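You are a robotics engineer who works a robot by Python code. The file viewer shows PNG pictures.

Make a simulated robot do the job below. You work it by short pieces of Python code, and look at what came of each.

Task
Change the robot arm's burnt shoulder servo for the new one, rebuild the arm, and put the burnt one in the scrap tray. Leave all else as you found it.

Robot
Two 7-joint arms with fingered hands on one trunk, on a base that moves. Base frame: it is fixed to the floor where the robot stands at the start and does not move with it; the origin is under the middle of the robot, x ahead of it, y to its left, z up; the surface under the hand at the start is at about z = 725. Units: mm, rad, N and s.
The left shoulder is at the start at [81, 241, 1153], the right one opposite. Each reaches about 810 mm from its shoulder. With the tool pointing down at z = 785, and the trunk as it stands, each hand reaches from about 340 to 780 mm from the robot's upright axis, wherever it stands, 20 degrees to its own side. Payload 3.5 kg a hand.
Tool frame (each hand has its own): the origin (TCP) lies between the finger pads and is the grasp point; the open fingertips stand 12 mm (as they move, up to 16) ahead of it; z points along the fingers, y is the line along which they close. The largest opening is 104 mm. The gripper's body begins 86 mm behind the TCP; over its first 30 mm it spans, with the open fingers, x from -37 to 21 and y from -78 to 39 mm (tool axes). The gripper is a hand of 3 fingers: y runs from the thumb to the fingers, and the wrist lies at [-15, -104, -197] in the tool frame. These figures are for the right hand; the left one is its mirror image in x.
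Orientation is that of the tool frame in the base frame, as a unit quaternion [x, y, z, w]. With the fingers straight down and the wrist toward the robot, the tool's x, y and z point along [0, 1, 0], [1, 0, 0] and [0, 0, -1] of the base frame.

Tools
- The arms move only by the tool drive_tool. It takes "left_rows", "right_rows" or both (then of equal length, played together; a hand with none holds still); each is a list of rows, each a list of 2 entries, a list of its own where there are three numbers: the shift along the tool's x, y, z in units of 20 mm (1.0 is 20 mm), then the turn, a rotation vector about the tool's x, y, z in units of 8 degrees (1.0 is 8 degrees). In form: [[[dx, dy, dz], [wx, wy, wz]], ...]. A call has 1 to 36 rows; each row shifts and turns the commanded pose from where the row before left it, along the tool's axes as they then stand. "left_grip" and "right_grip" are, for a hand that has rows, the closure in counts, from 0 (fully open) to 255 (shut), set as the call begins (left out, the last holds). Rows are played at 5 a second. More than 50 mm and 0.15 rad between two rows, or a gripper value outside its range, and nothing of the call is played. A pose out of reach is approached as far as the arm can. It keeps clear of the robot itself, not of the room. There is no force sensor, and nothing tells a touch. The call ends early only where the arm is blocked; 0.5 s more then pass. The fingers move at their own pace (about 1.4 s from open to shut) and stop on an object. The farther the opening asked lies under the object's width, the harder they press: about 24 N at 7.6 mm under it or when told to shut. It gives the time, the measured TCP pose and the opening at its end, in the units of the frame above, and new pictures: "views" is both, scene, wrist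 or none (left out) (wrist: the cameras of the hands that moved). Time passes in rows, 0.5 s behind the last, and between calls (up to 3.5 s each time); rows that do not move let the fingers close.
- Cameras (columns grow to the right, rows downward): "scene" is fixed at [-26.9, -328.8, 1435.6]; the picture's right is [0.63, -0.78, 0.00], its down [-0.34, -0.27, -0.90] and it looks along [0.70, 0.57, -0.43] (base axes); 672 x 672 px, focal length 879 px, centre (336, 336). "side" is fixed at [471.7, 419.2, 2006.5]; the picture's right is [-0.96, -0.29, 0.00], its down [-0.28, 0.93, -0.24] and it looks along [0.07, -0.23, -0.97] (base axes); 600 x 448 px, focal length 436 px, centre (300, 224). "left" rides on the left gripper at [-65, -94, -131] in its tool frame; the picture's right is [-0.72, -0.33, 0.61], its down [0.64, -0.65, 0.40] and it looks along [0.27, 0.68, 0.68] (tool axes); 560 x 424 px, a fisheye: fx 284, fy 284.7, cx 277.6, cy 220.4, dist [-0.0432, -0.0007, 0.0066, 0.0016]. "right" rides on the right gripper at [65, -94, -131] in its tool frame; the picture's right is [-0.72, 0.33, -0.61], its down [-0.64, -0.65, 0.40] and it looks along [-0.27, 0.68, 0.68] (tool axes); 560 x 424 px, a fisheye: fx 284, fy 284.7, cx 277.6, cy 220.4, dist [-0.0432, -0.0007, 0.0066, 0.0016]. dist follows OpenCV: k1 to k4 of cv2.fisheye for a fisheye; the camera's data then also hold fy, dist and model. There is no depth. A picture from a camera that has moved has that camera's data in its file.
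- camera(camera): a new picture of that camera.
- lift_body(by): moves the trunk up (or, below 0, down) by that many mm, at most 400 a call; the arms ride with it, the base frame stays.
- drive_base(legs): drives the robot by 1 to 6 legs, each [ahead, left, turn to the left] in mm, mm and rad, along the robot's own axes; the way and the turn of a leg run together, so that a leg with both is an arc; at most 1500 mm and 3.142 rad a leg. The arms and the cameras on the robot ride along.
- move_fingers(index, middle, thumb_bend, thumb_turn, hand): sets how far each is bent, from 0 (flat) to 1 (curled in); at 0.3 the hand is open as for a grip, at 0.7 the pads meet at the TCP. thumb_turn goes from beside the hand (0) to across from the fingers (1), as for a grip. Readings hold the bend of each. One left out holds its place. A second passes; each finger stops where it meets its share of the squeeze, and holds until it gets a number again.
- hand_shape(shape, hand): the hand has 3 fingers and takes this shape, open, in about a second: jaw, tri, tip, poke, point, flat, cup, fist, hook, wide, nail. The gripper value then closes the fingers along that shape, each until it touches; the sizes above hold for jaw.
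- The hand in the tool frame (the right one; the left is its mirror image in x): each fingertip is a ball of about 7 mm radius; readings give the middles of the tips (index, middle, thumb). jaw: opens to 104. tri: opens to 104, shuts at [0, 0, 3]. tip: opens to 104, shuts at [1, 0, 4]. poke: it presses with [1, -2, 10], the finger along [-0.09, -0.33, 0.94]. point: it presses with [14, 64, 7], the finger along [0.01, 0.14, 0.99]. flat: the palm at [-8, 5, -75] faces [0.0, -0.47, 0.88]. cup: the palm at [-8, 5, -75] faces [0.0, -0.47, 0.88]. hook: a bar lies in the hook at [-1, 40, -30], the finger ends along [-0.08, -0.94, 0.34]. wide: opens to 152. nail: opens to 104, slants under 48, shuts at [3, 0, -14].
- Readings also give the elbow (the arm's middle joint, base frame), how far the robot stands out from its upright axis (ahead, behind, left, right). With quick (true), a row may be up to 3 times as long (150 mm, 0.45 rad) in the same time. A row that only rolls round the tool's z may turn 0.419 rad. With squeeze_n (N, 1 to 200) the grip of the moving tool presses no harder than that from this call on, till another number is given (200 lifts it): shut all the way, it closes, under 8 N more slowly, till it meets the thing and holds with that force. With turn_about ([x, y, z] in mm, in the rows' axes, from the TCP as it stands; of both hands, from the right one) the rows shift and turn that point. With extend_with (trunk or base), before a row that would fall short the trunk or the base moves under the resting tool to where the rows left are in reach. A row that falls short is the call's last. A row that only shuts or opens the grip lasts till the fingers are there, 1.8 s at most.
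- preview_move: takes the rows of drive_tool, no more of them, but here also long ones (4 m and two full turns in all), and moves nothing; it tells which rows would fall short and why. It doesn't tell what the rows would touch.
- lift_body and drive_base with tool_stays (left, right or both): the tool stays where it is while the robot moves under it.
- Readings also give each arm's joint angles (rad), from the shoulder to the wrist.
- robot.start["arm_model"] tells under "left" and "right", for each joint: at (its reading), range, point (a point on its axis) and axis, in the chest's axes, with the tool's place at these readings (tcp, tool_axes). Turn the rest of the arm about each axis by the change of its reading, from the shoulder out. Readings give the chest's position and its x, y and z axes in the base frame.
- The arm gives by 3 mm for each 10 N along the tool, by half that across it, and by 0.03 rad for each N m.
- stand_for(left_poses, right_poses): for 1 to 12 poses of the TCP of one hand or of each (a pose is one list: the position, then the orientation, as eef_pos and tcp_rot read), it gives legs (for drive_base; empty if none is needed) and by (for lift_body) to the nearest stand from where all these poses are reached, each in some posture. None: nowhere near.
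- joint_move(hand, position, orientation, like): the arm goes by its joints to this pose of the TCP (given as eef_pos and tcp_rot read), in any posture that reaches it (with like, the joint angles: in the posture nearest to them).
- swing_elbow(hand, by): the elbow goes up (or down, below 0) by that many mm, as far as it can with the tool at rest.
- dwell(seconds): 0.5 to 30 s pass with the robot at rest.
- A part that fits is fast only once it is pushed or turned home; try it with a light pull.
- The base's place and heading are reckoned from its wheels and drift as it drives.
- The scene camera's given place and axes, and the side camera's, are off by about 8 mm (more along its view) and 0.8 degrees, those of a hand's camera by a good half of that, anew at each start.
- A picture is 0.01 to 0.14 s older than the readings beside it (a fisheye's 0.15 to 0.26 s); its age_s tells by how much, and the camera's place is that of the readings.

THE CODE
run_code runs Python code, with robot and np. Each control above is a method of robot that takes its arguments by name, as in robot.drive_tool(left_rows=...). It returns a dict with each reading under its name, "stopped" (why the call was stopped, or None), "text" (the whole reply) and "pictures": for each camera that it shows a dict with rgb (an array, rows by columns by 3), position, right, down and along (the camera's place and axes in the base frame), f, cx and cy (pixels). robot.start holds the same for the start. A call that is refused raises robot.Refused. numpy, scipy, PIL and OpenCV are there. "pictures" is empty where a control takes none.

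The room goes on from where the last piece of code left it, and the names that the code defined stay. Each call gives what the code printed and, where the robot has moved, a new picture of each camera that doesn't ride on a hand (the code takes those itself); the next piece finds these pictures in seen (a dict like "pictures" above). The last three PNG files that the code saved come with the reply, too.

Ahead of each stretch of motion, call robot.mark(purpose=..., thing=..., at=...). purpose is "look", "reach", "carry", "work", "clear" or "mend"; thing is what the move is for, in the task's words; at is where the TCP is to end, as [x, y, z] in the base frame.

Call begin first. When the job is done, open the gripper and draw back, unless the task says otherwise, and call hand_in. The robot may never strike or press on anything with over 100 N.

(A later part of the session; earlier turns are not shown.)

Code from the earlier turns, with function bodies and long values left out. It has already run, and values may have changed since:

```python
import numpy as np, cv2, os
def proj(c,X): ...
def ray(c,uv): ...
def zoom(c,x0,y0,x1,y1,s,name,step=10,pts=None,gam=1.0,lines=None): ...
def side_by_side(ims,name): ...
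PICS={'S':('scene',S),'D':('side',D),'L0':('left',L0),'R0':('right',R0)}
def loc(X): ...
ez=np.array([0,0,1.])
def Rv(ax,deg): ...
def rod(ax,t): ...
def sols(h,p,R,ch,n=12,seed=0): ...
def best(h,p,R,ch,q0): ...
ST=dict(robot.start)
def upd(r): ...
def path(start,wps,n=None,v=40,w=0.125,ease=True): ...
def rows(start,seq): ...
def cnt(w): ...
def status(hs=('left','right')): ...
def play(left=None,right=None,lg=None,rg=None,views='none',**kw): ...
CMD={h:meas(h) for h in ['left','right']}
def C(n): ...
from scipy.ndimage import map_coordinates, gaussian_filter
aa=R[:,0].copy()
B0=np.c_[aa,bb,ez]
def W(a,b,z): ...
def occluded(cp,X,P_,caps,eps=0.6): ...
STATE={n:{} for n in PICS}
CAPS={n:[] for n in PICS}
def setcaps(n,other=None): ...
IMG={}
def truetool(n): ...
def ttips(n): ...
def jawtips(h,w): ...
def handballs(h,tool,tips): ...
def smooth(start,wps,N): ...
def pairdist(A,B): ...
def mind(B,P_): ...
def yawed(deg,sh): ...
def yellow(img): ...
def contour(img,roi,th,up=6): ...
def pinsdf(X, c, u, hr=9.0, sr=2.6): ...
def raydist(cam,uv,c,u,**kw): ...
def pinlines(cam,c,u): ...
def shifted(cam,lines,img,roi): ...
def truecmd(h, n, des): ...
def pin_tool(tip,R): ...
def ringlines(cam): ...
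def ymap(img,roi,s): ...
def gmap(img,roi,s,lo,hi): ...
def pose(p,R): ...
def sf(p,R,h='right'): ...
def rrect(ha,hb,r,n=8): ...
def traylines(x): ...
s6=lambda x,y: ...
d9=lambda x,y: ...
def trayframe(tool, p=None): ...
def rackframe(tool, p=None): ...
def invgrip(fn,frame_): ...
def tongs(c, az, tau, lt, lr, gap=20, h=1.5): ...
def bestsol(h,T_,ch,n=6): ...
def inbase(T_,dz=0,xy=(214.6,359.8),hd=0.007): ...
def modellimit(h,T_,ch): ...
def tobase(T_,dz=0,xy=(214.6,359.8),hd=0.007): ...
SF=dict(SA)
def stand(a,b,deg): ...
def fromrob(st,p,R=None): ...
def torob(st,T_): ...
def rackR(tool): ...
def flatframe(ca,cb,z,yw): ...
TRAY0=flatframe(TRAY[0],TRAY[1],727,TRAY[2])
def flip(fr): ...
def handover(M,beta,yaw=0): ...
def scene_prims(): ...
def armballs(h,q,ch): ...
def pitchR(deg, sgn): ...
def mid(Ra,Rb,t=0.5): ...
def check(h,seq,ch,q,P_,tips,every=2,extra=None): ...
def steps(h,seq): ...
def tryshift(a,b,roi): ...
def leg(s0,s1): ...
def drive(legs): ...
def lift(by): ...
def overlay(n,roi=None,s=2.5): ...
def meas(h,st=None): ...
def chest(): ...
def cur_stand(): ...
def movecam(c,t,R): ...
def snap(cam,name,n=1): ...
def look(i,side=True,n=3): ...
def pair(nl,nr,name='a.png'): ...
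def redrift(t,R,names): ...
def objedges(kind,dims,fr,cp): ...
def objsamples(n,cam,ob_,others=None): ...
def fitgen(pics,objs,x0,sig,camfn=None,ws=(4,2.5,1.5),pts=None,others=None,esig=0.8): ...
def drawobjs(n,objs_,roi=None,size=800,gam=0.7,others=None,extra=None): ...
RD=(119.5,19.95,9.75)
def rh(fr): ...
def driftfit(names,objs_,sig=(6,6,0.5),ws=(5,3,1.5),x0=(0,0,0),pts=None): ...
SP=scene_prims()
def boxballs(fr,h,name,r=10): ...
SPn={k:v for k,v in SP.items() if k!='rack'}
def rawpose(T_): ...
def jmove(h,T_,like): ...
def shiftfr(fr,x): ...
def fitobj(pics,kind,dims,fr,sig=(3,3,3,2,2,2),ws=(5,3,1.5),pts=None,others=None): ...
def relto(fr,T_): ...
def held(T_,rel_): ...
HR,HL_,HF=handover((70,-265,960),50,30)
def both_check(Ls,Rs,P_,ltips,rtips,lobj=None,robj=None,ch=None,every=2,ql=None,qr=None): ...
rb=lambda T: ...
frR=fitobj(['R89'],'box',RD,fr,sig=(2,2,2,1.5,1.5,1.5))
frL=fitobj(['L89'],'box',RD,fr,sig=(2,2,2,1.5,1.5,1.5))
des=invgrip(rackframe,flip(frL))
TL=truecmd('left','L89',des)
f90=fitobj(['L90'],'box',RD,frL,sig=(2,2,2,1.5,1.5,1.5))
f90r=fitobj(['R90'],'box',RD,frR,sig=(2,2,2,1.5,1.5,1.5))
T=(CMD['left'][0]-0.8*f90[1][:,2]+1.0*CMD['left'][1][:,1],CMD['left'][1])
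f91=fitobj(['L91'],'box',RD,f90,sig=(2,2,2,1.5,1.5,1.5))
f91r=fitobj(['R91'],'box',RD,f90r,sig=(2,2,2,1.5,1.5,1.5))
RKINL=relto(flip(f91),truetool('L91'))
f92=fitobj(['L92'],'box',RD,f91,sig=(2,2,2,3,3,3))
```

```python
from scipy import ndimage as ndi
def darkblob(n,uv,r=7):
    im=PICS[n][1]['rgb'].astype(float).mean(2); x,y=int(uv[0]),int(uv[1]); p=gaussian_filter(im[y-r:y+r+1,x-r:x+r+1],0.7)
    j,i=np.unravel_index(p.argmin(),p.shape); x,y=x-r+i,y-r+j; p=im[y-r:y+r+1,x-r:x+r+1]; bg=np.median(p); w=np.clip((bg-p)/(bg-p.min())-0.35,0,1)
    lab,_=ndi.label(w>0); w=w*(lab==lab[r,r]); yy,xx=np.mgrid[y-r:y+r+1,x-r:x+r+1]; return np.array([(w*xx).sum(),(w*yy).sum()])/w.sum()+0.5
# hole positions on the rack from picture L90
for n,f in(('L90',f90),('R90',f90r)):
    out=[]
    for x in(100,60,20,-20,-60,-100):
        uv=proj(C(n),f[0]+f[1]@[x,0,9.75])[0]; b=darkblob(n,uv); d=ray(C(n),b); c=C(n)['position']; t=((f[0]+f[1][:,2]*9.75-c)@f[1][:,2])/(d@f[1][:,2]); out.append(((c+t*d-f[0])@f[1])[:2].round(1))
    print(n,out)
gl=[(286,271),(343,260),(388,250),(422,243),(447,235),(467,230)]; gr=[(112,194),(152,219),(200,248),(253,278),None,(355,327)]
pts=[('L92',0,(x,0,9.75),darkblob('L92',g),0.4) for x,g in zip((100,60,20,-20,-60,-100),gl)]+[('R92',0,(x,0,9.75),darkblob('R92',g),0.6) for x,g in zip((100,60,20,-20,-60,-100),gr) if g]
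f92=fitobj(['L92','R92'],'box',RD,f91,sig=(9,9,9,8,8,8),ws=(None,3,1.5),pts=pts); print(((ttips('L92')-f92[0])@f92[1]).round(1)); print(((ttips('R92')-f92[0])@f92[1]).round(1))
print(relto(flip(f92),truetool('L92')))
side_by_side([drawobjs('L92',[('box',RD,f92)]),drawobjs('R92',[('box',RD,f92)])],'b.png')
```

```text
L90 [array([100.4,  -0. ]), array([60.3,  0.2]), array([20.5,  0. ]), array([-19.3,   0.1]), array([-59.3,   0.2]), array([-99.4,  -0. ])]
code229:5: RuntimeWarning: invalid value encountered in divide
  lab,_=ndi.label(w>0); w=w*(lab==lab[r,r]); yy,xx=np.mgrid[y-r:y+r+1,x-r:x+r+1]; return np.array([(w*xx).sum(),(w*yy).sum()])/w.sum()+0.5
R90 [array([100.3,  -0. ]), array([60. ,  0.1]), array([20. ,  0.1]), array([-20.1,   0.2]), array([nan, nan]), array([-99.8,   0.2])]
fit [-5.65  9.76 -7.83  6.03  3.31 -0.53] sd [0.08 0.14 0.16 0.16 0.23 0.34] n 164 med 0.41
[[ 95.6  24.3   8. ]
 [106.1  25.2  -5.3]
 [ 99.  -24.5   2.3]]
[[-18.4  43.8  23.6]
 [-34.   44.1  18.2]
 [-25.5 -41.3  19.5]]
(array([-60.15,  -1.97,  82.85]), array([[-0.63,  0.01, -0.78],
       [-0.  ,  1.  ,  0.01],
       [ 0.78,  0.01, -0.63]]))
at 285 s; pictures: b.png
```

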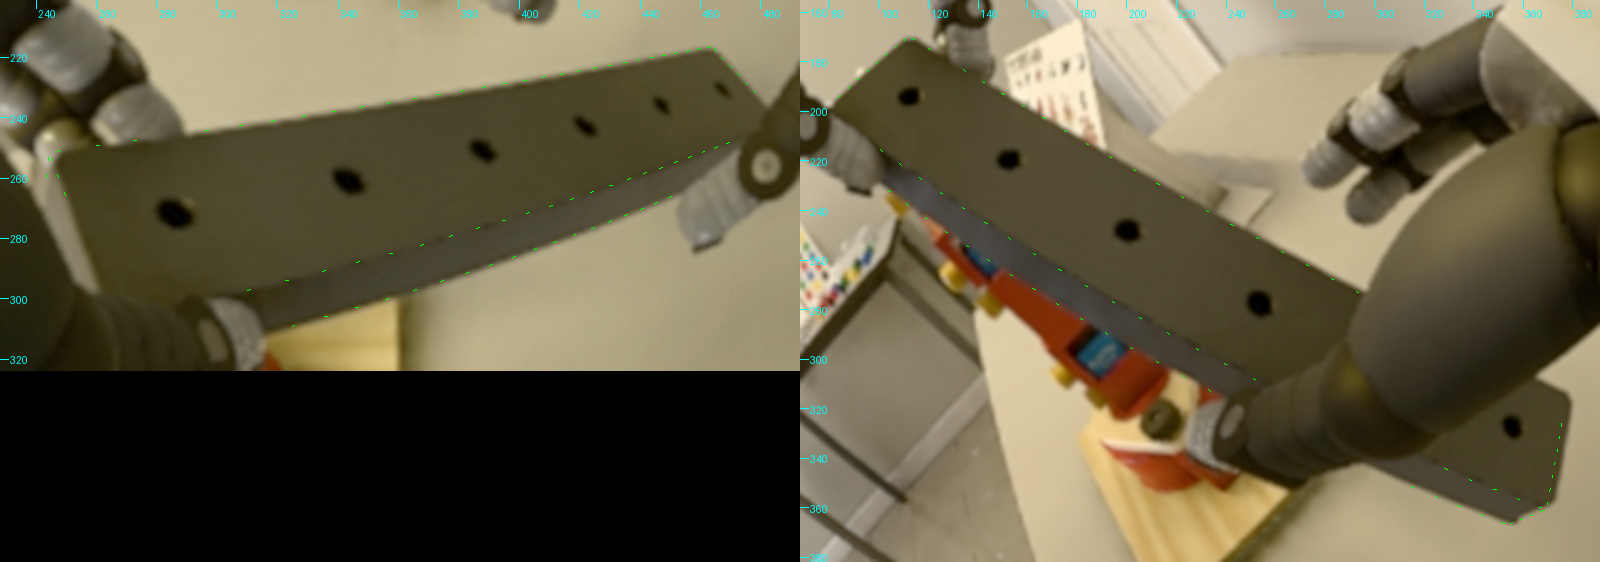

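```python
RKINL=relto(flip(f92),truetool('L92'))
G_TRAY=invgrip(trayframe,TRAY0); print('G_TRAY',loc(G_TRAY[0]),(B0.T@G_TRAY[1]).round(2))
print(SP['burnt'])
st=cur_stand()
PARKL=fromrob(st,(330,-60,1010),pitchR(52,-1)); print(loc(PARKL[0]),(B0.T@held(PARKL,RKINL)[1]).round(2))
PT=(G_TRAY[0]-TRAY0[1][:,0]*55+ez*25,G_TRAY[1])
R0=CMD['right']; back=(R0[0]-R0[1][:,2]*45,R0[1])
Rs=path(R0,[back,(W(250,-310,880),mid(R0[1],PT[1],0.6)),PT],v=35,w=0.11)
Ls=smooth(CMD['left'],[PARKL],14)
print(len(Rs),steps('right',Rs),steps('left',Ls))
lb=lambda T:boxballs(held(T,RKINL),RD,'rack')
WT=[[6,76,-8],[-11,76,-8],[0,-76,-8]]
both_check(Ls,Rs,SPn,jawtips('left',34),jawtips('right',72),lobj=lb,every=1)
for s in sols('right',*G_TRAY,chest(),n=16): print(s[0].round(2),round(s[1],2),loc(s[2]).round(),loc(s[3]).round())
```

```text
G_TRAY [ 357.59 -165.94  745.62] [[ 0.05  0.99  0.11]
 [ 0.43 -0.13  0.89]
 [ 0.9   0.   -0.44]]
('box', array([792.46, -82.85, 752.5 ]), array([[ 0.97,  0.25,  0.  ],
       [-0.25,  0.97,  0.  ],
       [ 0.  ,  0.  ,  1.  ]]), array([20. , 13. , 25.5]))
[ -94.4  -238.89 1010.  ] [[ 0.48  0.87  0.13]
 [-0.84  0.5  -0.19]
 [-0.23 -0.01  0.97]]
13 (np.float64(41.9), np.float64(0.086)) (np.float64(14.9), np.float64(0.078))
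0 L [  39. -208. 1039.] [ 2.2 -0.1 -1.6  1.6  1.4 -1.6  1.7] e0 (76, 'jaws', 'middle') | R [  86. -292.  946.] [ 0.1  1.2 -0.2  2.1  2.3 -0.3  0.2] e0 (195, 'table', 'wrist') | pair (24, 'rack', 'thumb')
1 L [  33. -209. 1038.] [ 2.2 -0.1 -1.6  1.6  1.4 -1.6  1.7] e0 (73, 'jaws', 'middle') | R [  99. -316.  953.] [-0.1  1.2  0.   2.1  2.3 -0.5  0.2] e0 (202, 'table', 'wrist') | pair (41, 'rack', 'thumb')
2 L [  24. -211. 1036.] [ 2.2 -0.  -1.6  1.7  1.4 -1.6  1.8] e0 (70, 'jaws', 'middle') | R [ 118. -324.  951.] [-0.1  1.2  0.1  2.1  2.2 -0.5  0.3] e0 (203, 'table', 'wrist') | pair (41, 'rack', 'thumb')
3 L [  14. -214. 1033.] [ 2.2  0.  -1.6  1.8  1.4 -1.6  1.8] e0 (68, 'jaws', 'middle') | R [ 148. -325.  939.] [ 0.   1.2  0.   2.   2.1 -0.4  0.4] e0 (192, 'table', 'middle') | pair (38, 'rack', 'thumb')
4 L [   1. -216. 1031.] [ 2.2  0.  -1.5  1.9  1.3 -1.6  1.9] e0 (67, 'jaws', 'middle') | R [ 183. -322.  921.] [ 0.2  1.1 -0.1  1.9  2.  -0.4  0.5] e0 (173, 'table', 'middle') | pair (52, 'rack', 'thumb')
5 L [ -13. -220. 1028.] [ 2.2  0.1 -1.5  2.   1.3 -1.5  2. ] e0 (68, 'jaws', 'middle') | R [ 219. -317.  900.] [ 0.3  1.1 -0.3  1.8  1.8 -0.4  0.6] e0 (153, 'table', 'middle') | pair (84, 'rack', 'thumb')
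6 L [ -27. -223. 1025.] [ 2.1  0.1 -1.5  2.1  1.2 -1.5  2.1] e0 (67, 'jaws', 'middle') | R [ 250. -310.  880.] [ 0.4  1.1 -0.4  1.7  1.6 -0.3  0.7] e0 (133, 'table', 'middle') | pair (110, 'rack', 'wrist')
7 L [ -41. -226. 1022.] [ 2.1  0.2 -1.5  2.2  1.2 -1.5  2.2] e0 (67, 'jaws', 'middle') | R [ 275. -301.  861.] [ 0.5  1.  -0.5  1.6  1.5 -0.3  0.8] e0 (114, 'table', 'middle') | pair (117, 'rack', 'fore')
8 L [ -55. -230. 1018.] [ 2.   0.2 -1.5  2.3  1.1 -1.5  2.3] e0 (71, 'jaws', 'middle') | R [ 297. -286.  840.] [ 0.6  0.9 -0.5  1.5  1.4 -0.3  0.9] e0 (93, 'table', 'middle') | pair (107, 'rack', 'fore')
9 L [ -67. -233. 1016.] [ 2.   0.2 -1.5  2.4  1.  -1.5  2.4] e0 (75, 'jaws', 'palm') | R [ 317. -268.  818.] [ 0.6  0.8 -0.5  1.4  1.2 -0.3  1. ] e0 (71, 'table', 'middle') | pair (95, 'rack', 'fore')
10 L [ -78. -235. 1014.] [ 1.9  0.3 -1.5  2.5  1.  -1.6  2.4] e0 (81, 'jaws', 'palm') | R [ 335. -245.  795.] [ 0.7  0.6 -0.5  1.3  1.1 -0.3  1. ] e0 (48, 'table', 'middle') | pair (80, 'rack', 'fore')
11 L [ -87. -237. 1012.] [ 1.9  0.3 -1.4  2.5  0.9 -1.6  2.5] e16 (87, 'jaws', 'palm') | R [ 347. -227.  777.] [ 0.7  0.5 -0.5  1.1  1.  -0.2  1. ] e0 (30, 'table', 'middle') | pair (67, 'rack', 'fore')
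12 L [ -92. -238. 1010.] [ 1.9  0.3 -1.4  2.5  0.9 -1.6  2.5] e38 (91, 'jaws', 'palm') | R [ 351. -221.  771.] [ 0.8  0.5 -0.5  1.1  1.  -0.2  1. ] e0 (22, 'tray', 'index') | pair (61, 'rack', 'upper')
13 L [ -94. -239. 1010.] [ 1.8  0.3 -1.4  2.5  0.8 -1.6  2.5] e47 (93, 'jaws', 'palm') | R [ 351. -221.  771.] [ 0.8  0.5 -0.5  1.1  1.  -0.2  1. ] e0 (22, 'tray', 'index') | pair (60, 'rack', 'upper')
[ 1.    0.42 -0.95  0.75  0.72 -0.01  1.49] 0.72 [  28. -492.  931.] [ 231. -335.  819.]
[ 0.9   0.33 -0.57  0.75  1.37 -0.14  0.5 ] 0.72 [  10. -480.  912.] [ 231. -335.  819.]
[ 0.99  0.42 -0.94  0.75 -2.01  0.01 -2.08] 0.72 [  28. -492.  930.] [ 231. -335.  818.]
[ 1.2   0.48 -1.56  0.75 -1.3  -0.2  -2.26] 0.71 [  53. -492.  967.] [ 231. -335.  818.]
[ 1.03  0.44 -1.06  0.75  1.69  0.04  0.61] 0.71 [  33. -494.  937.] [ 231. -335.  818.]
[ 0.86  0.24 -0.31  0.75  1.25 -0.24  0.36] 0.64 [  -2. -466.  902.] [ 231. -335.  819.]
[ 0.85  0.18 -0.14  0.75  1.18 -0.3   0.27] 0.58 [  -9. -455.  898.] [ 231. -335.  819.]
[ 0.84  0.12  0.02  0.75  1.09 -0.36  0.19] 0.52 [ -16. -443.  896.] [ 231. -335.  818.]
[ 0.9  -0.06  0.53  0.75  0.83 -0.53 -0.08] 0.34 [ -28. -402.  902.] [ 231. -335.  818.]
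at 285 s; pictures: none, as the robot has not moved
```

```python
qR=np.array([0.9,0.33,-0.57,0.75,1.37,-0.14,0.5]); qR2=np.array([1.2,0.48,-1.56,0.75,-1.3,-0.2,-2.26])
RA=armballs('right',qR,chest()); RA2=armballs('right',qR2,chest())
for x,y,z,pt in [(430,-60,1060,55),(430,-60,1100,55),(400,-80,1100,55),(380,-60,1100,55),(420,-100,1080,55),(380,-60,1060,60),(400,-60,1140,55),(360,0,1100,55),(340,60,1060,55),(300,100,1060,55)]:
    T=fromrob(st,(x,y,z),pitchR(pt,-1)); q,mg,el=best('left',*T,chest(),ST['left_joint angles'])
    print((x,y,z,pt),loc(T[0]).round(),q.round(2),round(mg,2),mind(handballs('left',T,jawtips('left',34)),SPn),mind(lb(T),SPn),mind(armballs('left',q,chest()),SPn),pairdist(lb(T),RA),pairdist(lb(T),RA2))
```

```text
(430, -60, 1060, 55) [  -8. -189. 1060.] [ 1.83  0.39 -1.26  2.24  1.02 -1.48  2.04] 0.27 (28, 'jaws', 'middle') (63, 'jaws', 'rack') (94, 'jaws', 'wrist') (73, 'rack', 'fore') (49, 'rack', 'fore')
(430, -60, 1100, 55) [  -8. -189. 1100.] [ 1.96  0.39 -1.24  2.18  1.16 -1.46  2.03] 0.33 (50, 'jaws', 'middle') (66, 'jaws', 'rack') (125, 'jaws', 'wrist') (108, 'rack', 'fore') (76, 'rack', 'fore')
(400, -80, 1100, 55) [ -24. -221. 1100.] [ 2.02  0.31 -1.26  2.22  1.16 -1.49  2.15] 0.3 (75, 'jaws', 'middle') (97, 'jaws', 'rack') (143, 'jaws', 'wrist') (89, 'rack', 'upper') (50, 'rack', 'upper')
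(380, -60, 1100, 55) [ -51. -214. 1100.] [ 2.05  0.37 -1.25  2.32  1.21 -1.5   2.21] 0.2 (70, 'jaws', 'middle') (92, 'jaws', 'rack') (157, 'jaws', 'wrist') (80, 'rack', 'upper') (49, 'rack', 'upper')
(420, -100, 1080, 55) [   4. -228. 1080.] [ 1.93  0.25 -1.28  2.14  1.06 -1.49  2.11] 0.37 (72, 'jaws', 'middle') (103, 'jaws', 'rack') (116, 'jaws', 'wrist') (77, 'rack', 'fore') (35, 'rack', 'fore')
(380, -60, 1060, 60) [ -51. -214. 1060.] [ 2.01  0.32 -1.33  2.33  1.15 -1.54  2.22] 0.18 (55, 'jaws', 'middle') (90, 'jaws', 'rack') (136, 'jaws', 'wrist') (49, 'rack', 'fore') (37, 'rack', 'fore')
(400, -60, 1140, 55) [ -34. -204. 1140.] [ 2.12  0.38 -1.21  2.19  1.31 -1.47  2.09] 0.33 (87, 'jaws', 'middle') (98, 'jaws', 'rack') (175, 'jaws', 'wrist') (120, 'rack', 'upper') (83, 'rack', 'upper')
(360, 0, 1100, 55) [ -98. -172. 1100.] [ 2.07  0.59 -1.18  2.5   1.32 -1.48  2.2 ] 0.02 (59, 'jaws', 'middle') (81, 'jaws', 'rack') (184, 'jaws', 'wrist') (94, 'rack', 'upper') (83, 'rack', 'upper')
(340, 60, 1060, 55) [-146. -130. 1060.] [ 1.88  0.89 -1.09  2.51  1.3  -1.43  2.11] -1 (81, 'jaws', 'index') (98, 'jaws', 'rack') (178, 'jaws', 'wrist') (116, 'rack', 'upper') (126, 'rack', 'upper')
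(300, 100, 1060, 55) [-200. -115. 1060.] [ 1.79  1.26 -0.84  2.51  1.56 -1.3   1.95] -1 (135, 'jaws', 'index') (140, 'jaws', 'rack') (246, 'jaws', 'wrist') (135, 'rack', 'upper') (149, 'rack', 'upper')
at 285 s; pictures: none, as the robot has not moved
```

```python
PARKL=fromrob(st,(410,-65,1130),pitchR(50,-1))
PT=(G_TRAY[0]-TRAY0[1][:,0]*60+ez*30-aa*15,G_TRAY[1])
Rs=path(R0,[back,(W(240,-310,880),mid(R0[1],PT[1],0.6)),PT],n=16)
Ls=[CMD['left']]*2+smooth(CMD['left'],[(W(10,-212,1085),mid(CMD['left'][1],PARKL[1],0.45)),PARKL],14)
print(steps('right',Rs),steps('left',Ls))
both_check(Ls,Rs,SPn,jawtips('left',34),jawtips('right',72),lobj=lb,every=2)
pv=robot.preview_move(left_rows=rows(CMD['left'],Ls),right_rows=rows(CMD['right'],Rs)); print(pv['text'][:100])
if pv['text'].startswith('every row'):
    robot.mark(purpose='mend',thing='scrap tray, borrowed as the second tong for the fallen camera cube',at=list(map(float,G_TRAY[0])))
    r=play(left=Ls,right=Rs)
    r=upd(robot.hand_shape(shape='wide',hand='right')); status()
    look(93); pair('L93','R93')
```

```text
(np.float64(31.6), np.float64(0.068)) (np.float64(12.2), np.float64(0.082))
1 L [  41. -207. 1039.] [ 2.2 -0.1 -1.6  1.6  1.4 -1.6  1.6] e0 (77, 'jaws', 'middle') | R [  95. -309.  952.] [-0.   1.2 -0.   2.1  2.3 -0.4  0.2] e0 (200, 'table', 'wrist') | pair (38, 'rack', 'middle')
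3 L [  37. -208. 1045.] [ 2.2 -0.1 -1.6  1.6  1.4 -1.6  1.7] e0 (74, 'jaws', 'middle') | R [ 125. -324.  948.] [-0.1  1.1  0.1  2.1  2.1 -0.5  0.4] e0 (201, 'table', 'middle') | pair (41, 'rack', 'thumb')
5 L [  26. -210. 1061.] [ 2.2 -0.  -1.5  1.7  1.4 -1.6  1.8] e0 (71, 'jaws', 'middle') | R [ 174. -322.  923.] [ 0.1  1.1 -0.1  2.   1.9 -0.4  0.5] e0 (176, 'table', 'middle') | pair (18, 'rack', 'thumb')
7 L [  13. -212. 1080.] [ 2.2  0.1 -1.4  1.9  1.4 -1.6  1.9] e0 (70, 'jaws', 'middle') | R [ 226. -313.  890.] [ 0.3  1.  -0.3  1.8  1.6 -0.4  0.7] e0 (143, 'table', 'middle') | pair (71, 'rack', 'thumb')
9 L [   1. -212. 1099.] [ 2.2  0.2 -1.4  2.   1.3 -1.5  2. ] e0 (72, 'jaws', 'middle') | R [ 264. -301.  861.] [ 0.4  0.9 -0.4  1.7  1.4 -0.3  0.9] e0 (113, 'table', 'middle') | pair (58, 'rack', 'cam')
11 L [ -11. -209. 1115.] [ 2.1  0.3 -1.3  2.1  1.3 -1.4  2.1] e0 (75, 'jaws', 'middle') | R [ 296. -277.  829.] [ 0.5  0.8 -0.4  1.5  1.2 -0.3  1. ] e0 (82, 'table', 'middle') | pair (104, 'rack', 'cam')
13 L [ -20. -205. 1126.] [ 2.1  0.4 -1.2  2.2  1.2 -1.4  2.1] e0 (77, 'jaws', 'middle') | R [ 323. -244.  794.] [ 0.6  0.6 -0.4  1.3  0.9 -0.3  1. ] e0 (47, 'table', 'middle') | pair (162, 'rack', 'fore')
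15 L [ -23. -203. 1130.] [ 2.   0.4 -1.2  2.2  1.2 -1.4  2.1] e0 (78, 'jaws', 'middle') | R [ 335. -225.  776.] [ 0.7  0.5 -0.4  1.2  0.8 -0.3  1. ] e0 (29, 'table', 'middle') | pair (175, 'rack', 'fore')
every row is in reach
left fingertips at the last pose, as now bent (base frame): [[523.0, -66.0, 11
t 288.8 stopped None
left loc [ -23.11 -202.71 1129.4 ] err(loc) [-0.49  0.48 -0.6 ] rot err deg [ 0.12  0.06 -0.15] w 32.8 tips [[-6.1, 22.7, 3.7], [11.8, 23.9, 3.5], [0.1, -26.1, 4.1]] q [2.171, 0.449, -1.346, 2.225, 1.253, -1.283, 2.175] el [-276.  127. 1235.]
right loc [ 334.06 -226.23  776.5 ] err(loc) [-1.02 -0.76  0.88] rot err deg [ 0.06 -0.23  0.24] w 72.9 tips [[6.4, 41.8, 4.1], [-10.1, 41.7, 3.9], [0.2, -43.5, 3.2]] q [1.183, 0.794, -1.543, 1.211, 2.334, 0.281, 0.358] el [  52. -587.  990.]
left loc [ -23.04 -202.59 1129.4 ] err(loc) [-0.42  0.61 -0.6 ] rot err deg [ 0.12  0.06 -0.15] w 32.9 tips [[-6.1, 22.7, 3.7], [11.8, 23.9, 3.5], [0.1, -26.1, 4.1]] q [2.171, 0.449, -1.346, 2.225, 1.253, -1.283, 2.173] el [-276.  127. 1235.]
right loc [ 334.13 -226.11  776.2 ] err(loc) [-0.95 -0.64  0.58] rot err deg [-0.02 -0.29  0.19] w 147.9 tips [[5.6, 82.0, -13.7], [-12.0, 81.0, -11.8], [0.6, -81.9, -13.4]] q [1.183, 0.792, -1.541, 1.211, 2.334, 0.281, 0.358] el [  52. -587.  990.]
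at 290 s; pictures: scene, side, a.png
```

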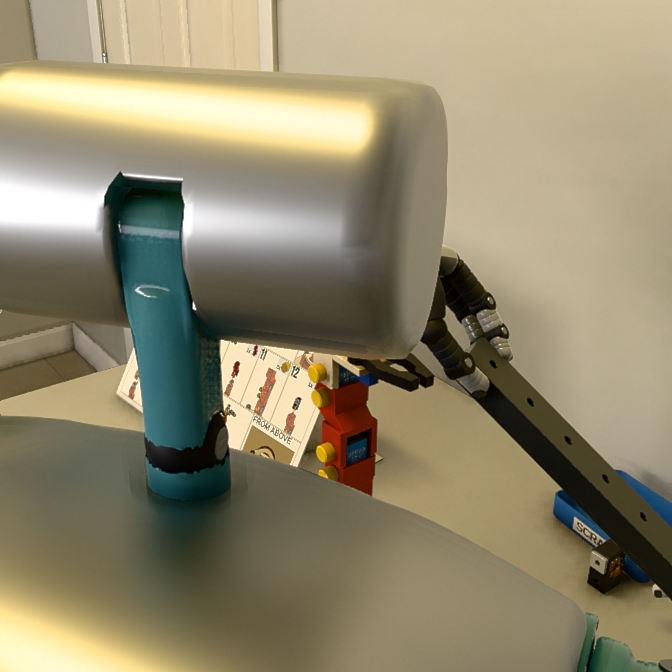

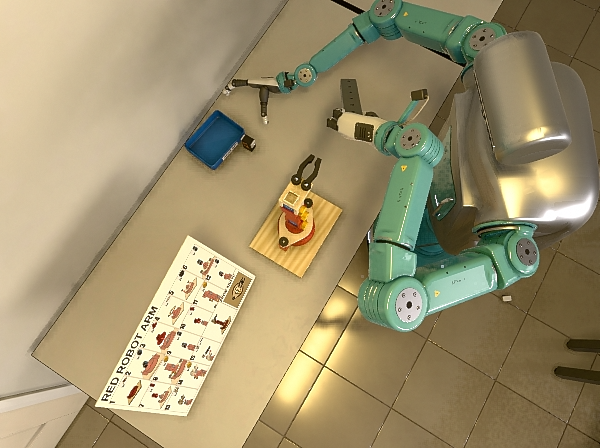

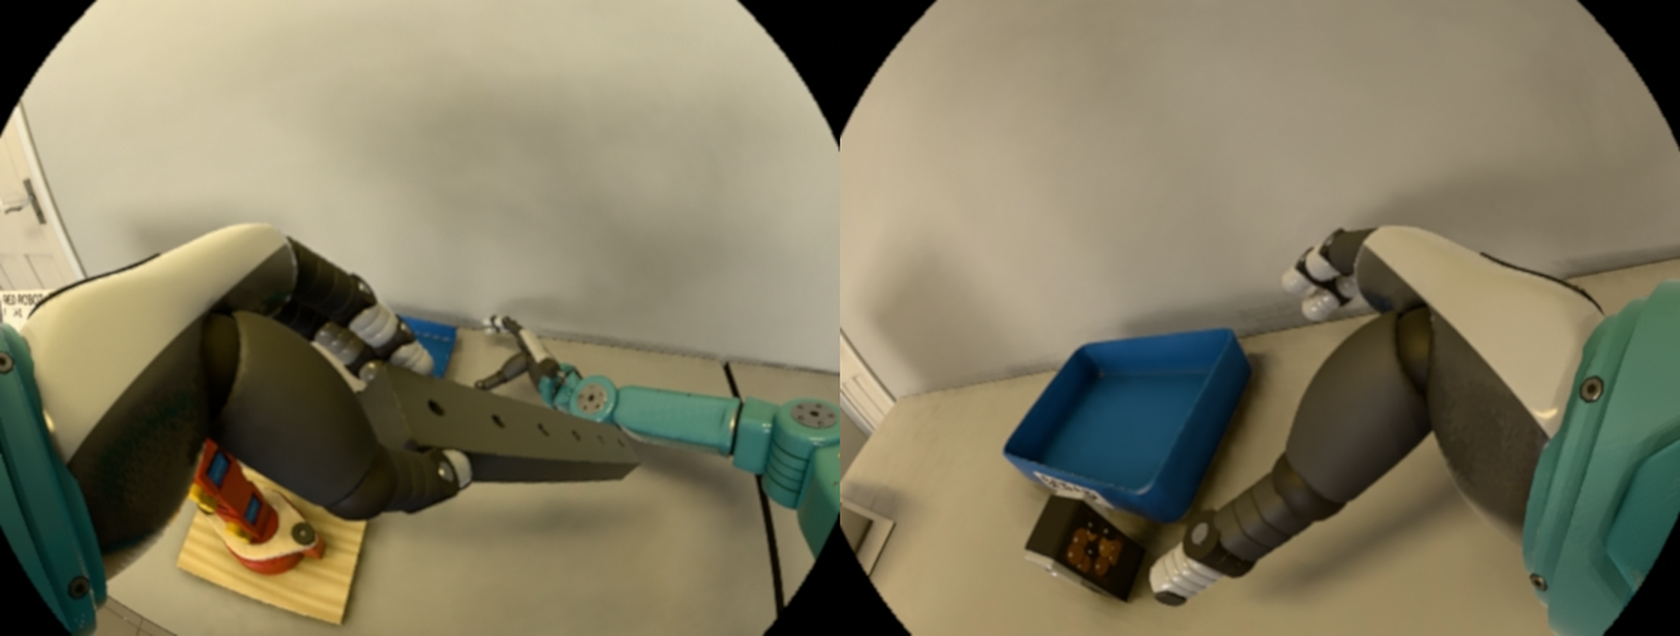

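```python
zoom(C('L93'),220,210,450,340,7,'a.png',step=10,gam=0.7)
gl=[(291,272),(333,281),(362,287),(386,291),(402,293),(414,295)]
HX=(-100,-60,-20,20,60,100)
pts=[('L93',0,(x,0,9.75),darkblob('L93',g,r=5),0.4) for x,g in zip(HX,gl)]; print([p[3].round(1) for p in pts])
f93=fitobj(['L93'],'box',RD,held(truetool('L93'),RKINL),sig=(20,20,20,15,15,15),ws=(None,3,1.5),pts=pts); print(((ttips('L93')-f93[0])@f93[1]).round(1))
print(relto(f93,truetool('L93')),(B0.T@f93[1]).round(2))
drawobjs('L93',[('box',RD,f93)],size=1200).save('b.png')
```

```text
[array([289.7, 271.6]), array([331.6, 280.6]), array([361.6, 286.2]), array([384.2, 290.4]), array([400.4, 292.6]), array([414. , 295.6])]
fit [-15.65  19.95 -38.48  24.59  14.68  -0.06] sd [0.44 0.19 0.66 0.18 0.3  0.25] n 108 med 0.19
[[-93.1  27.4   7.1]
 [-96.5  29.  -10.4]
 [-93.4 -21.2  -0. ]]
(array([-16.2 ,  -5.58,  96.25]), array([[-0.18,  0.02, -0.98],
       [-0.01,  1.  ,  0.02],
       [ 0.98,  0.01, -0.18]])) [[ 0.38  0.86  0.34]
 [-0.67  0.51 -0.54]
 [-0.64 -0.02  0.77]]
at 290 s; pictures: a.png, b.png
```

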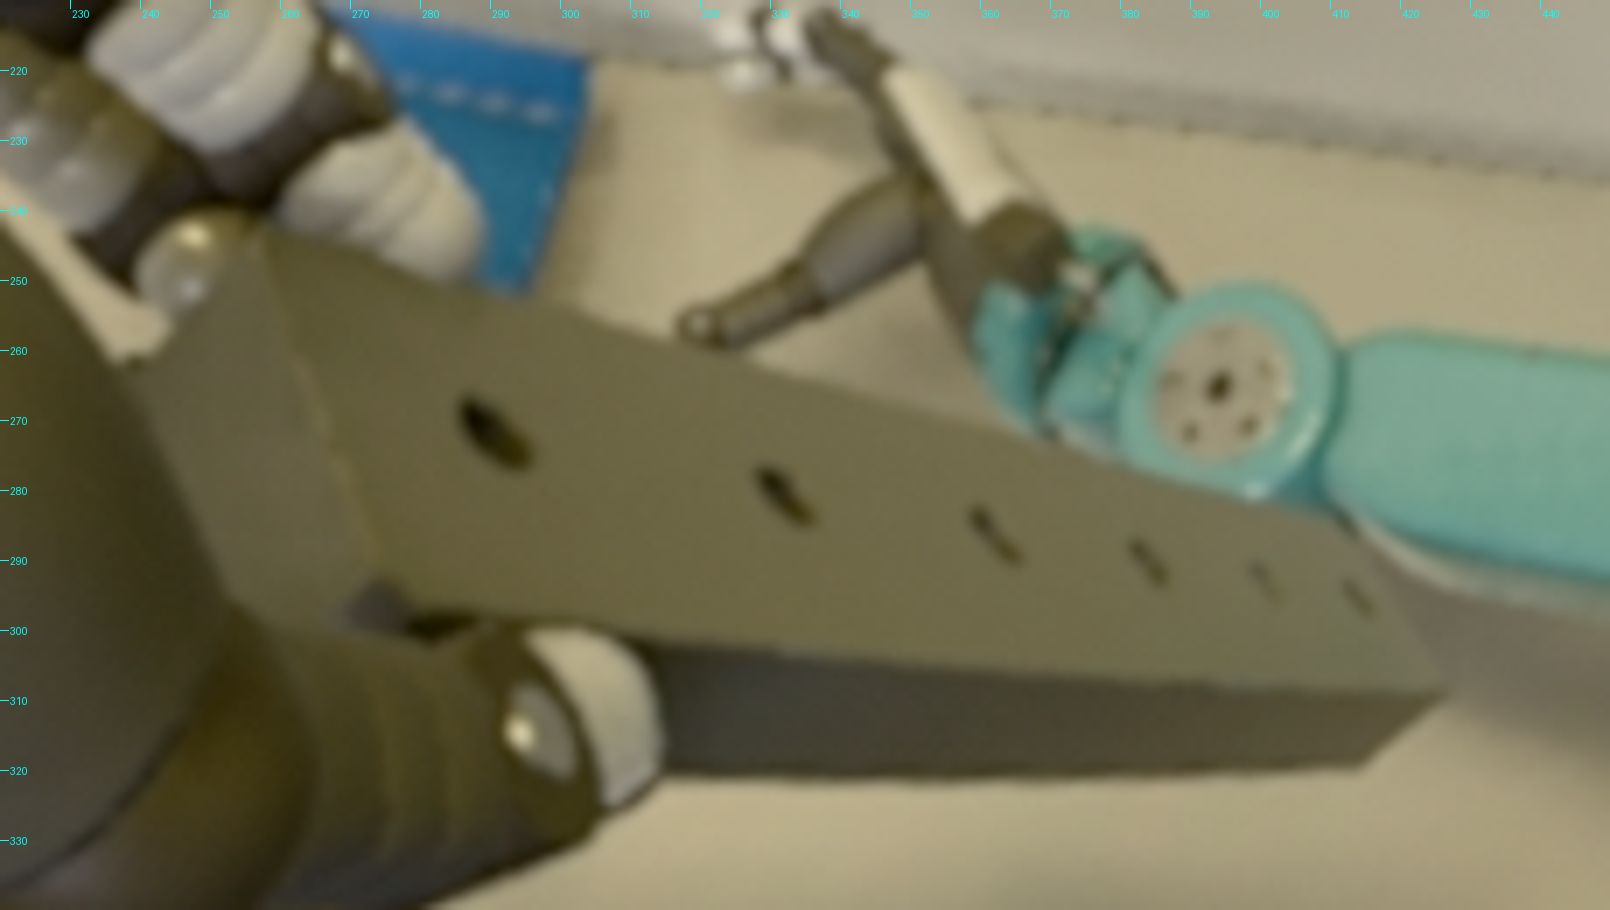

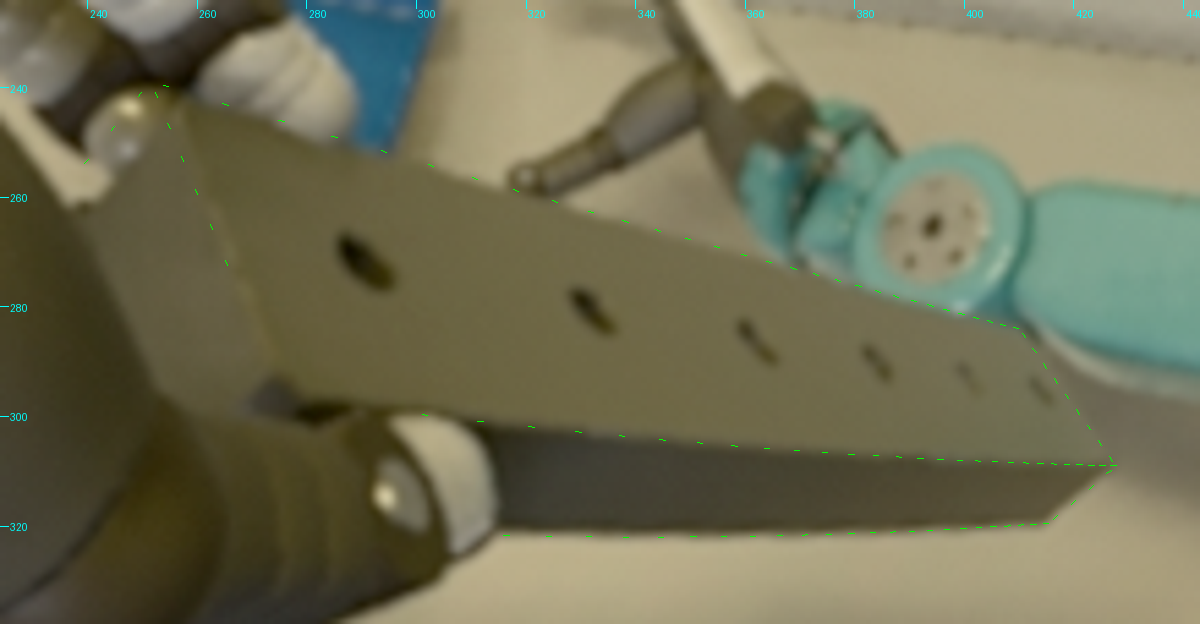

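```python
snap('scene','S93',3); STATE['S93']=dict(SF); setcaps('S93',['L93','R93']); IMG.pop('S93',None)
S=C('S93'); print(proj(S,ttips('L93')))
side_by_side([zoom(S,420,270,560,410,6,None,step=10,gam=0.6,pts=proj(S,ttips('L93'))),drawobjs('S93',[('box',RD,f93)],roi=(440,300,672,640),size=840,gam=0.6)],'a.png')
```

```text
[[504.21 353.45]
 [486.1  362.31]
 [481.68 385.05]]
at 290 s; pictures: a.png
```

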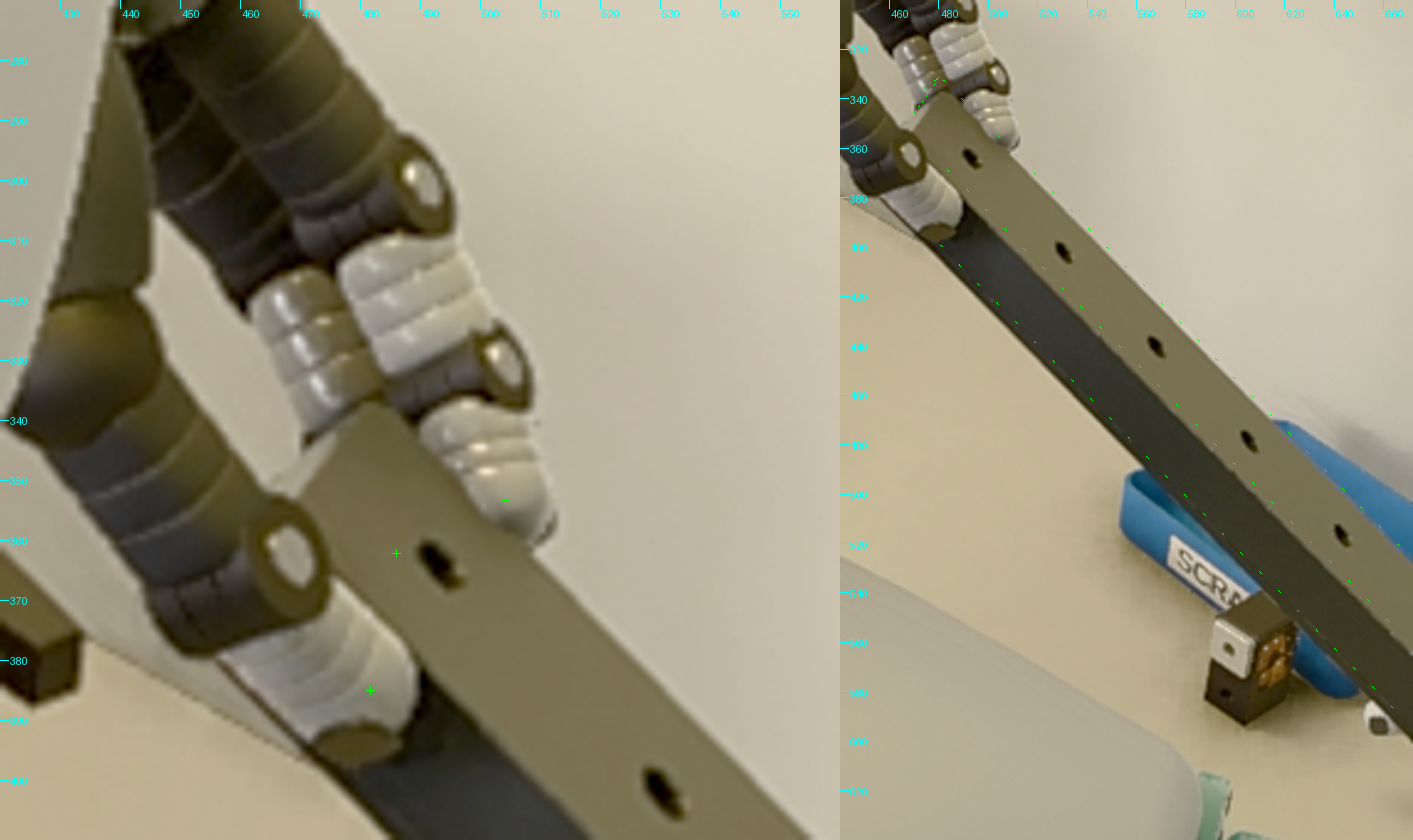

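```python
gs=[(493,364),(530,402),(568,440),(605,478),(643,516)]
pts2=pts+[('S93',0,(x,0,9.75),darkblob('S93',g,r=6),0.5) for x,g in zip(HX,gs)]
f93=fitobj(['L93','S93'],'box',RD,f93,sig=(20,20,20,15,15,15),ws=(None,3,1.5),pts=[(a,b,c,d,1.0) for a,b,c,d,e in pts2]); print(((ttips('L93')-f93[0])@f93[1]).round(1))
print(relto(f93,truetool('L93')),(B0.T@f93[1]).round(2))
side_by_side([drawobjs('L93',[('box',RD,f93)],size=800),drawobjs('S93',[('box',RD,f93)],roi=(440,300,672,640),size=840,gam=0.6)],'a.png')
```

```text
fit [ 2.92 -0.04 -4.83 -0.13 -1.14 -1.81] sd [0.2  0.19 0.23 0.17 0.17 0.21] n 163 med 0.36
[[ -97.5   23.8   10.2]
 [-101.1   24.7   -7.4]
 [ -97.2  -25.1    4.6]]
(array([-14.24,  -3.07, 100.91]), array([[-0.19, -0.02, -0.98],
       [-0.02,  1.  , -0.01],
       [ 0.98,  0.02, -0.19]])) [[ 0.37  0.88  0.3 ]
 [-0.68  0.48 -0.55]
 [-0.63 -0.    0.78]]
at 290 s; pictures: a.png
```

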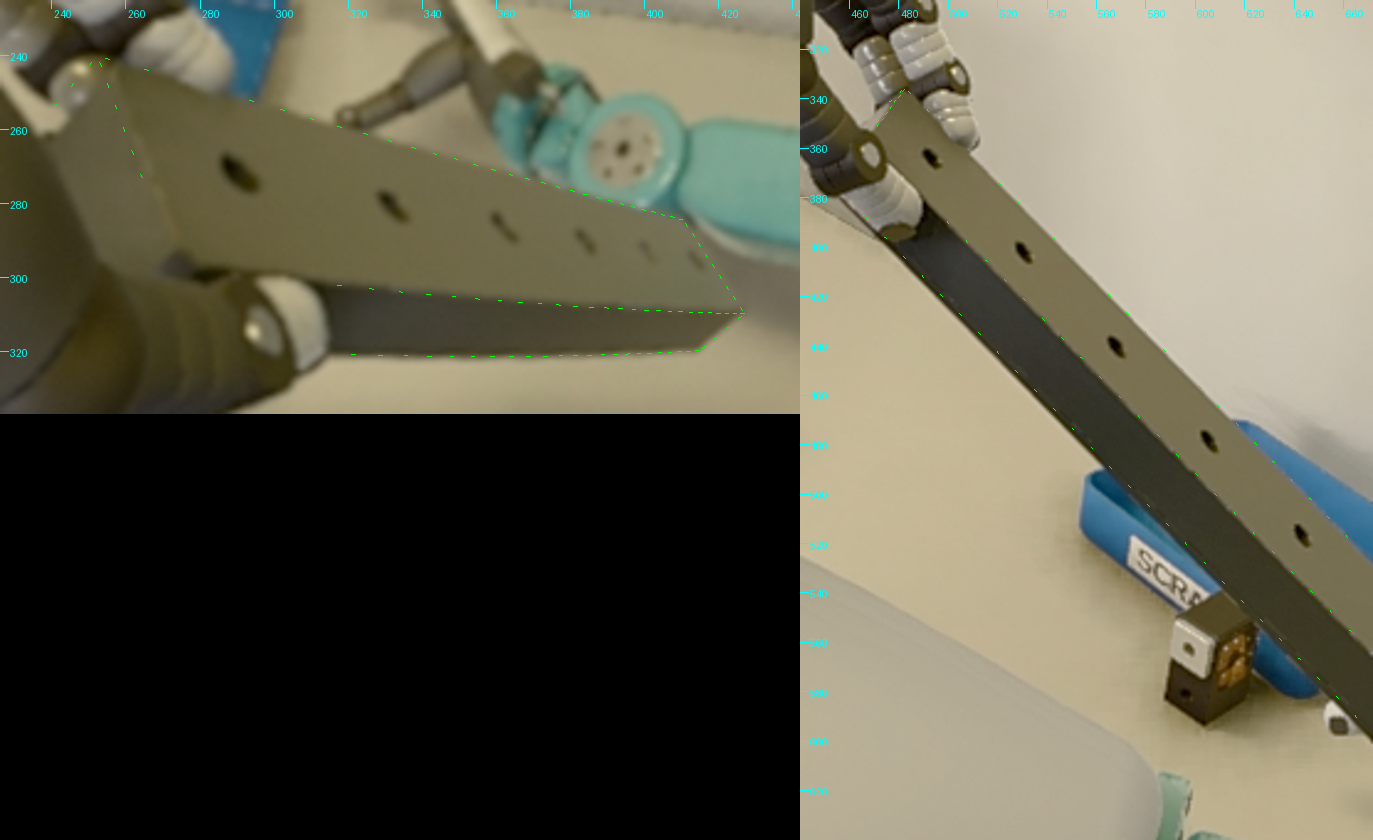

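```python
RKINL=relto(f93,truetool('L93'))
PIN=np.array([1.,0,3.8])
def lpose(P_,pitch,yaw): # pinch point at P_, hand pitched (robot frame: fingers to the right, y ahead), yawed
    R=rod([0,0,1],st[1])@Rv(ez,yaw)@pitchR(pitch,-1); return P_-R@PIN,R
RC=np.array([[x,y,z] for x in(-119.5,119.5) for y in(-20,20) for z in(-9.75,9.75)])
def rklow(T,rel=None): f=held(T,rel or RKINL); return (f[0]+RC@f[1].T)[:,2].min()
def rkrel(p): # rack in the left hand, pivoted to angle p about the pinch
    p0=np.degrees(np.arctan2(-RKINL[1][0,0],RKINL[1][2,0])); D=Rv([0,1,0],-(p-p0)); return PIN+D@(RKINL[0]-PIN),D@RKINL[1]
RA=armballs('right',np.array(ST['right_joint angles']),chest()); RH=handballs('right',meas('right'),ST['right_fingertips'])
for a_,b_ in((0,-250),(-30,-260),(30,-270)):
  for yaw in(0,-30,-50):
    q=ST['left_joint angles']; out=[]
    for pt,p in((72,11),(108,47)):
        T=lpose(W(a_,b_,924),pt,yaw); q,mg,el=best('left',*T,chest(),q); rb_=boxballs(held(T,rkrel(p)),RD,'rack'); P2={k:v for k,v in SPn.items() if k!='table'}
        out+=[q.round(1),round(mg,2),mind(handballs('left',T,jawtips('left',34)),SPn)[:2],mind(armballs('left',q,chest()),SPn)[:2],pairdist(rb_,RA)[0],round(rklow(T,rkrel(p)),1)]
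    print((a_,b_,yaw),*out)
```

```text
(0, -250, 0) [ 1.7  0.  -1.5  2.1  0.8 -1.7  2.1] 0.33 (97, 'jaws') (76, 'jaws') 138 726.9 [ 2.  -0.4 -1.7  1.5  1.3 -1.8  1.8] 0.02 (144, 'jaws') (95, 'jaws') 138 726.9
(0, -250, -30) [ 1.6  0.2 -1.4  2.   0.9 -1.3  1.4] 0.47 (54, 'jaws') (46, 'jaws') 162 726.9 [ 2.  -0.2 -1.7  1.8  1.  -1.6  1.4] 0.2 (140, 'jaws') (85, 'jaws') 162 726.9
(0, -250, -50) [ 1.5  0.2 -1.4  1.9  1.1 -1.1  0.9] 0.58 (22, 'jaws') (14, 'jaws') 177 726.9 [ 1.8 -0.1 -1.6  2.   0.9 -1.5  1.1] 0.34 (119, 'jaws') (77, 'jaws') 177 726.9
(-30, -260, 0) [ 1.7  0.  -1.6  2.2  0.8 -1.7  2.2] 0.29 (106, 'jaws') (93, 'jaws') 160 726.9 [ 2.1 -0.4 -1.8  1.6  1.4 -1.8  1.9] 0.0 (153, 'jaws') (113, 'jaws') 160 726.9
(-30, -260, -30) [ 1.6  0.2 -1.4  2.2  0.9 -1.4  1.5] 0.36 (76, 'jaws') (71, 'jaws') 182 726.9 [ 2.  -0.2 -1.7  1.9  1.1 -1.6  1.5] 0.18 (157, 'jaws') (103, 'jaws') 182 726.9
(-30, -260, -50) [ 1.6  0.3 -1.4  2.1  1.1 -1.2  1. ] 0.46 (47, 'jaws') (39, 'jaws') 196 726.9 [ 1.9 -0.1 -1.6  2.1  0.9 -1.5  1.2] 0.32 (138, 'jaws') (94, 'jaws') 196 726.9
(30, -270, 0) [ 1.7 -0.1 -1.5  1.9  0.8 -1.6  2. ] 0.34 (107, 'jaws') (60, 'jaws') 105 726.9 [ 1.9 -0.4 -1.7  1.3  1.2 -1.8  1.7] -1 (166, 'jaws') (74, 'jaws') 105 726.9
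(30, -270, -30) [ 1.6  0.1 -1.4  1.9  0.9 -1.3  1.4] 0.5 (62, 'jaws') (35, 'jaws') 127 726.9 [ 1.9 -0.3 -1.7  1.7  1.  -1.6  1.3] 0.12 (157, 'jaws') (74, 'jaws') 127 726.9
(30, -270, -50) [ 1.6  0.1 -1.4  1.8  1.1 -1.1  0.9] 0.54 (30, 'jaws') (4, 'jaws') 141 726.9 [ 1.8 -0.1 -1.6  1.8  0.9 -1.5  1. ] 0.26 (134, 'jaws') (63, 'jaws') 141 726.9
at 290 s; pictures: none, as the robot has not moved
```

```python
PV=W(-40,-270,924)
T1=lpose(PV+ez*10,72,-25)
Ls=path(CMD['left'],[lpose(W(-35,-250,1050),68,-12),T1],v=30,w=0.1); print(len(Ls),steps('left',Ls))
lb=lambda T:boxballs(held(T,RKINL),RD,'rack')
both_check(Ls,[CMD['right']],{k:v for k,v in SPn.items() if k not in('table','wall','tray','burnt')},jawtips('left',34),ST['right_fingertips'],lobj=lb,every=2)
pv=robot.preview_move(left_rows=rows(CMD['left'],Ls)); print(pv['text'][:100])
```

```text
10 (np.float64(30.2), np.float64(0.096))
1 L [ -27. -218. 1114.] [ 2.1  0.4 -1.3  2.2  1.2 -1.4  2.1] e0 (82, 'jaws', 'middle') | R [ 335. -225.  776.] [ 1.2  0.8 -1.6  1.2  2.4  0.3  0.4] e0 (187, 'board', 'thumb') | pair (109, 'rack', 'fore')
3 L [ -33. -242. 1074.] [ 2.1  0.3 -1.4  2.2  1.2 -1.4  2. ] e0 (91, 'jaws', 'middle') | R [ 335. -225.  776.] [ 1.2  0.8 -1.6  1.2  2.4  0.3  0.4] e0 (187, 'board', 'thumb') | pair (116, 'rack', 'fore')
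5 L [ -37. -257. 1027.] [ 2.   0.2 -1.4  2.2  1.2 -1.4  1.9] e0 (97, 'jaws', 'palm') | R [ 335. -225.  776.] [ 1.2  0.8 -1.6  1.2  2.4  0.3  0.4] e0 (187, 'board', 'thumb') | pair (138, 'rack', 'fore')
7 L [ -40. -267.  970.] [ 1.9  0.2 -1.5  2.2  1.  -1.3  1.9] e0 (99, 'jaws', 'wrist') | R [ 335. -225.  776.] [ 1.2  0.8 -1.6  1.2  2.4  0.3  0.4] e0 (187, 'board', 'thumb') | pair (147, 'cam', 'upper')
9 L [ -40. -270.  938.] [ 1.8  0.2 -1.6  2.2  0.9 -1.3  1.8] e0 (94, 'jaws', 'wrist') | R [ 335. -225.  776.] [ 1.2  0.8 -1.6  1.2  2.4  0.3  0.4] e0 (187, 'board', 'thumb') | pair (149, 'cam', 'upper')
every row is in reach
left fingertips at the last pose, as now bent (base frame): [[485.0, -135.0, 9
at 290 s; pictures: scene, side
```

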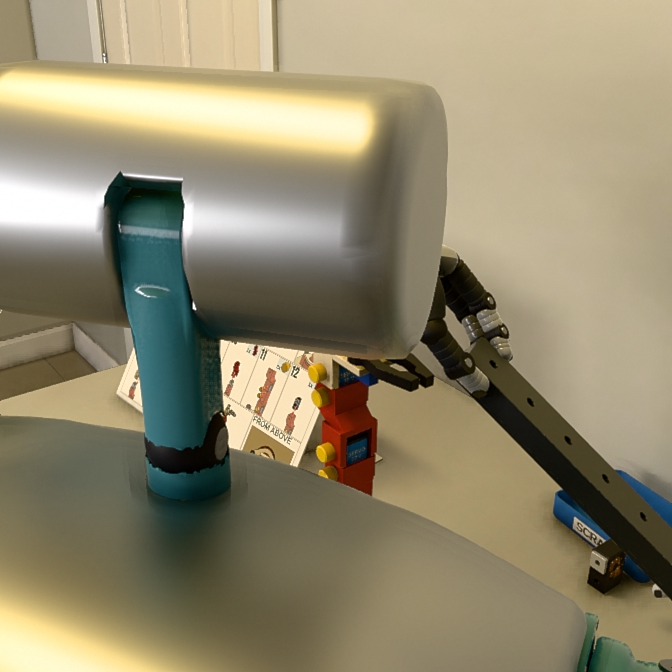

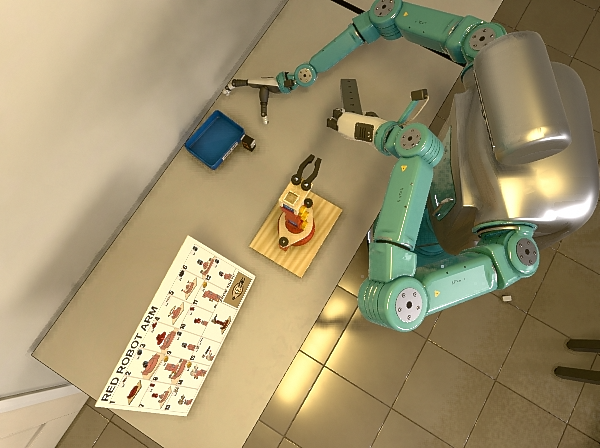

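```python
def fitrack(names,guess,sig=(12,12,12,10,10,10),r=7,use=None):
    # holes as seeds, then edges
    f=guess
    for it in range(2):
        pts=[]
        for n in names:
            cam=C(n); H,W_=cam['rgb'].shape[:2]
            for x in HX:
                X=f[0]+f[1]@[x,0,9.75]; uv=proj(cam,X)[0]
                if not(16<uv[0]<W_-16 and 16<uv[1]<H-16) or (cam['position']-X)@f[1][:,2]<0 or occluded(cam['position'],X[None],{},CAPS[n])[0]: continue
                b=darkblob(n,uv,r=r if it==0 else 4)
                if np.isfinite(b).all(): pts.append((n,0,(x,0,9.75),b,1.0))
        f=fitobj(names,'box',RD,f,sig=sig,ws=(None,3,1.5) if it==0 else (2,1.5),pts=pts)
    return f
robot.mark(purpose='mend',thing='rack: stand its end on the table to turn it back in the left pinch',at=list(map(float,T1[0])))
r=play(left=Ls)
look(94); snap('scene','S94',2); STATE['S94']=dict(SF); setcaps('S94',['L94','R94']); IMG.pop('S94',None)
g=held(truetool('L94'),RKINL)
side_by_side([drawobjs('L94',[('box',RD,g)],size=800),drawobjs('S94',[('box',RD,g)],roi=(400,400,672,672),size=800,gam=0.6)],'a.png')
```

```text
t 292.3 stopped None
left loc [ -39.82 -270.55  936.7 ] err(loc) [ 0.2  -0.77 -1.22] rot err deg [ 0.11  0.11 -0.14] w 33.2 tips [[-6.1, 22.7, 3.7], [10.8, 24.0, 4.1], [0.2, -25.5, 3.1]] q [1.99, 0.14, -1.712, 2.196, 0.962, -1.173, 1.922] el [-194.   61. 1174.]
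at 292 s; pictures: scene, side, a.png
```

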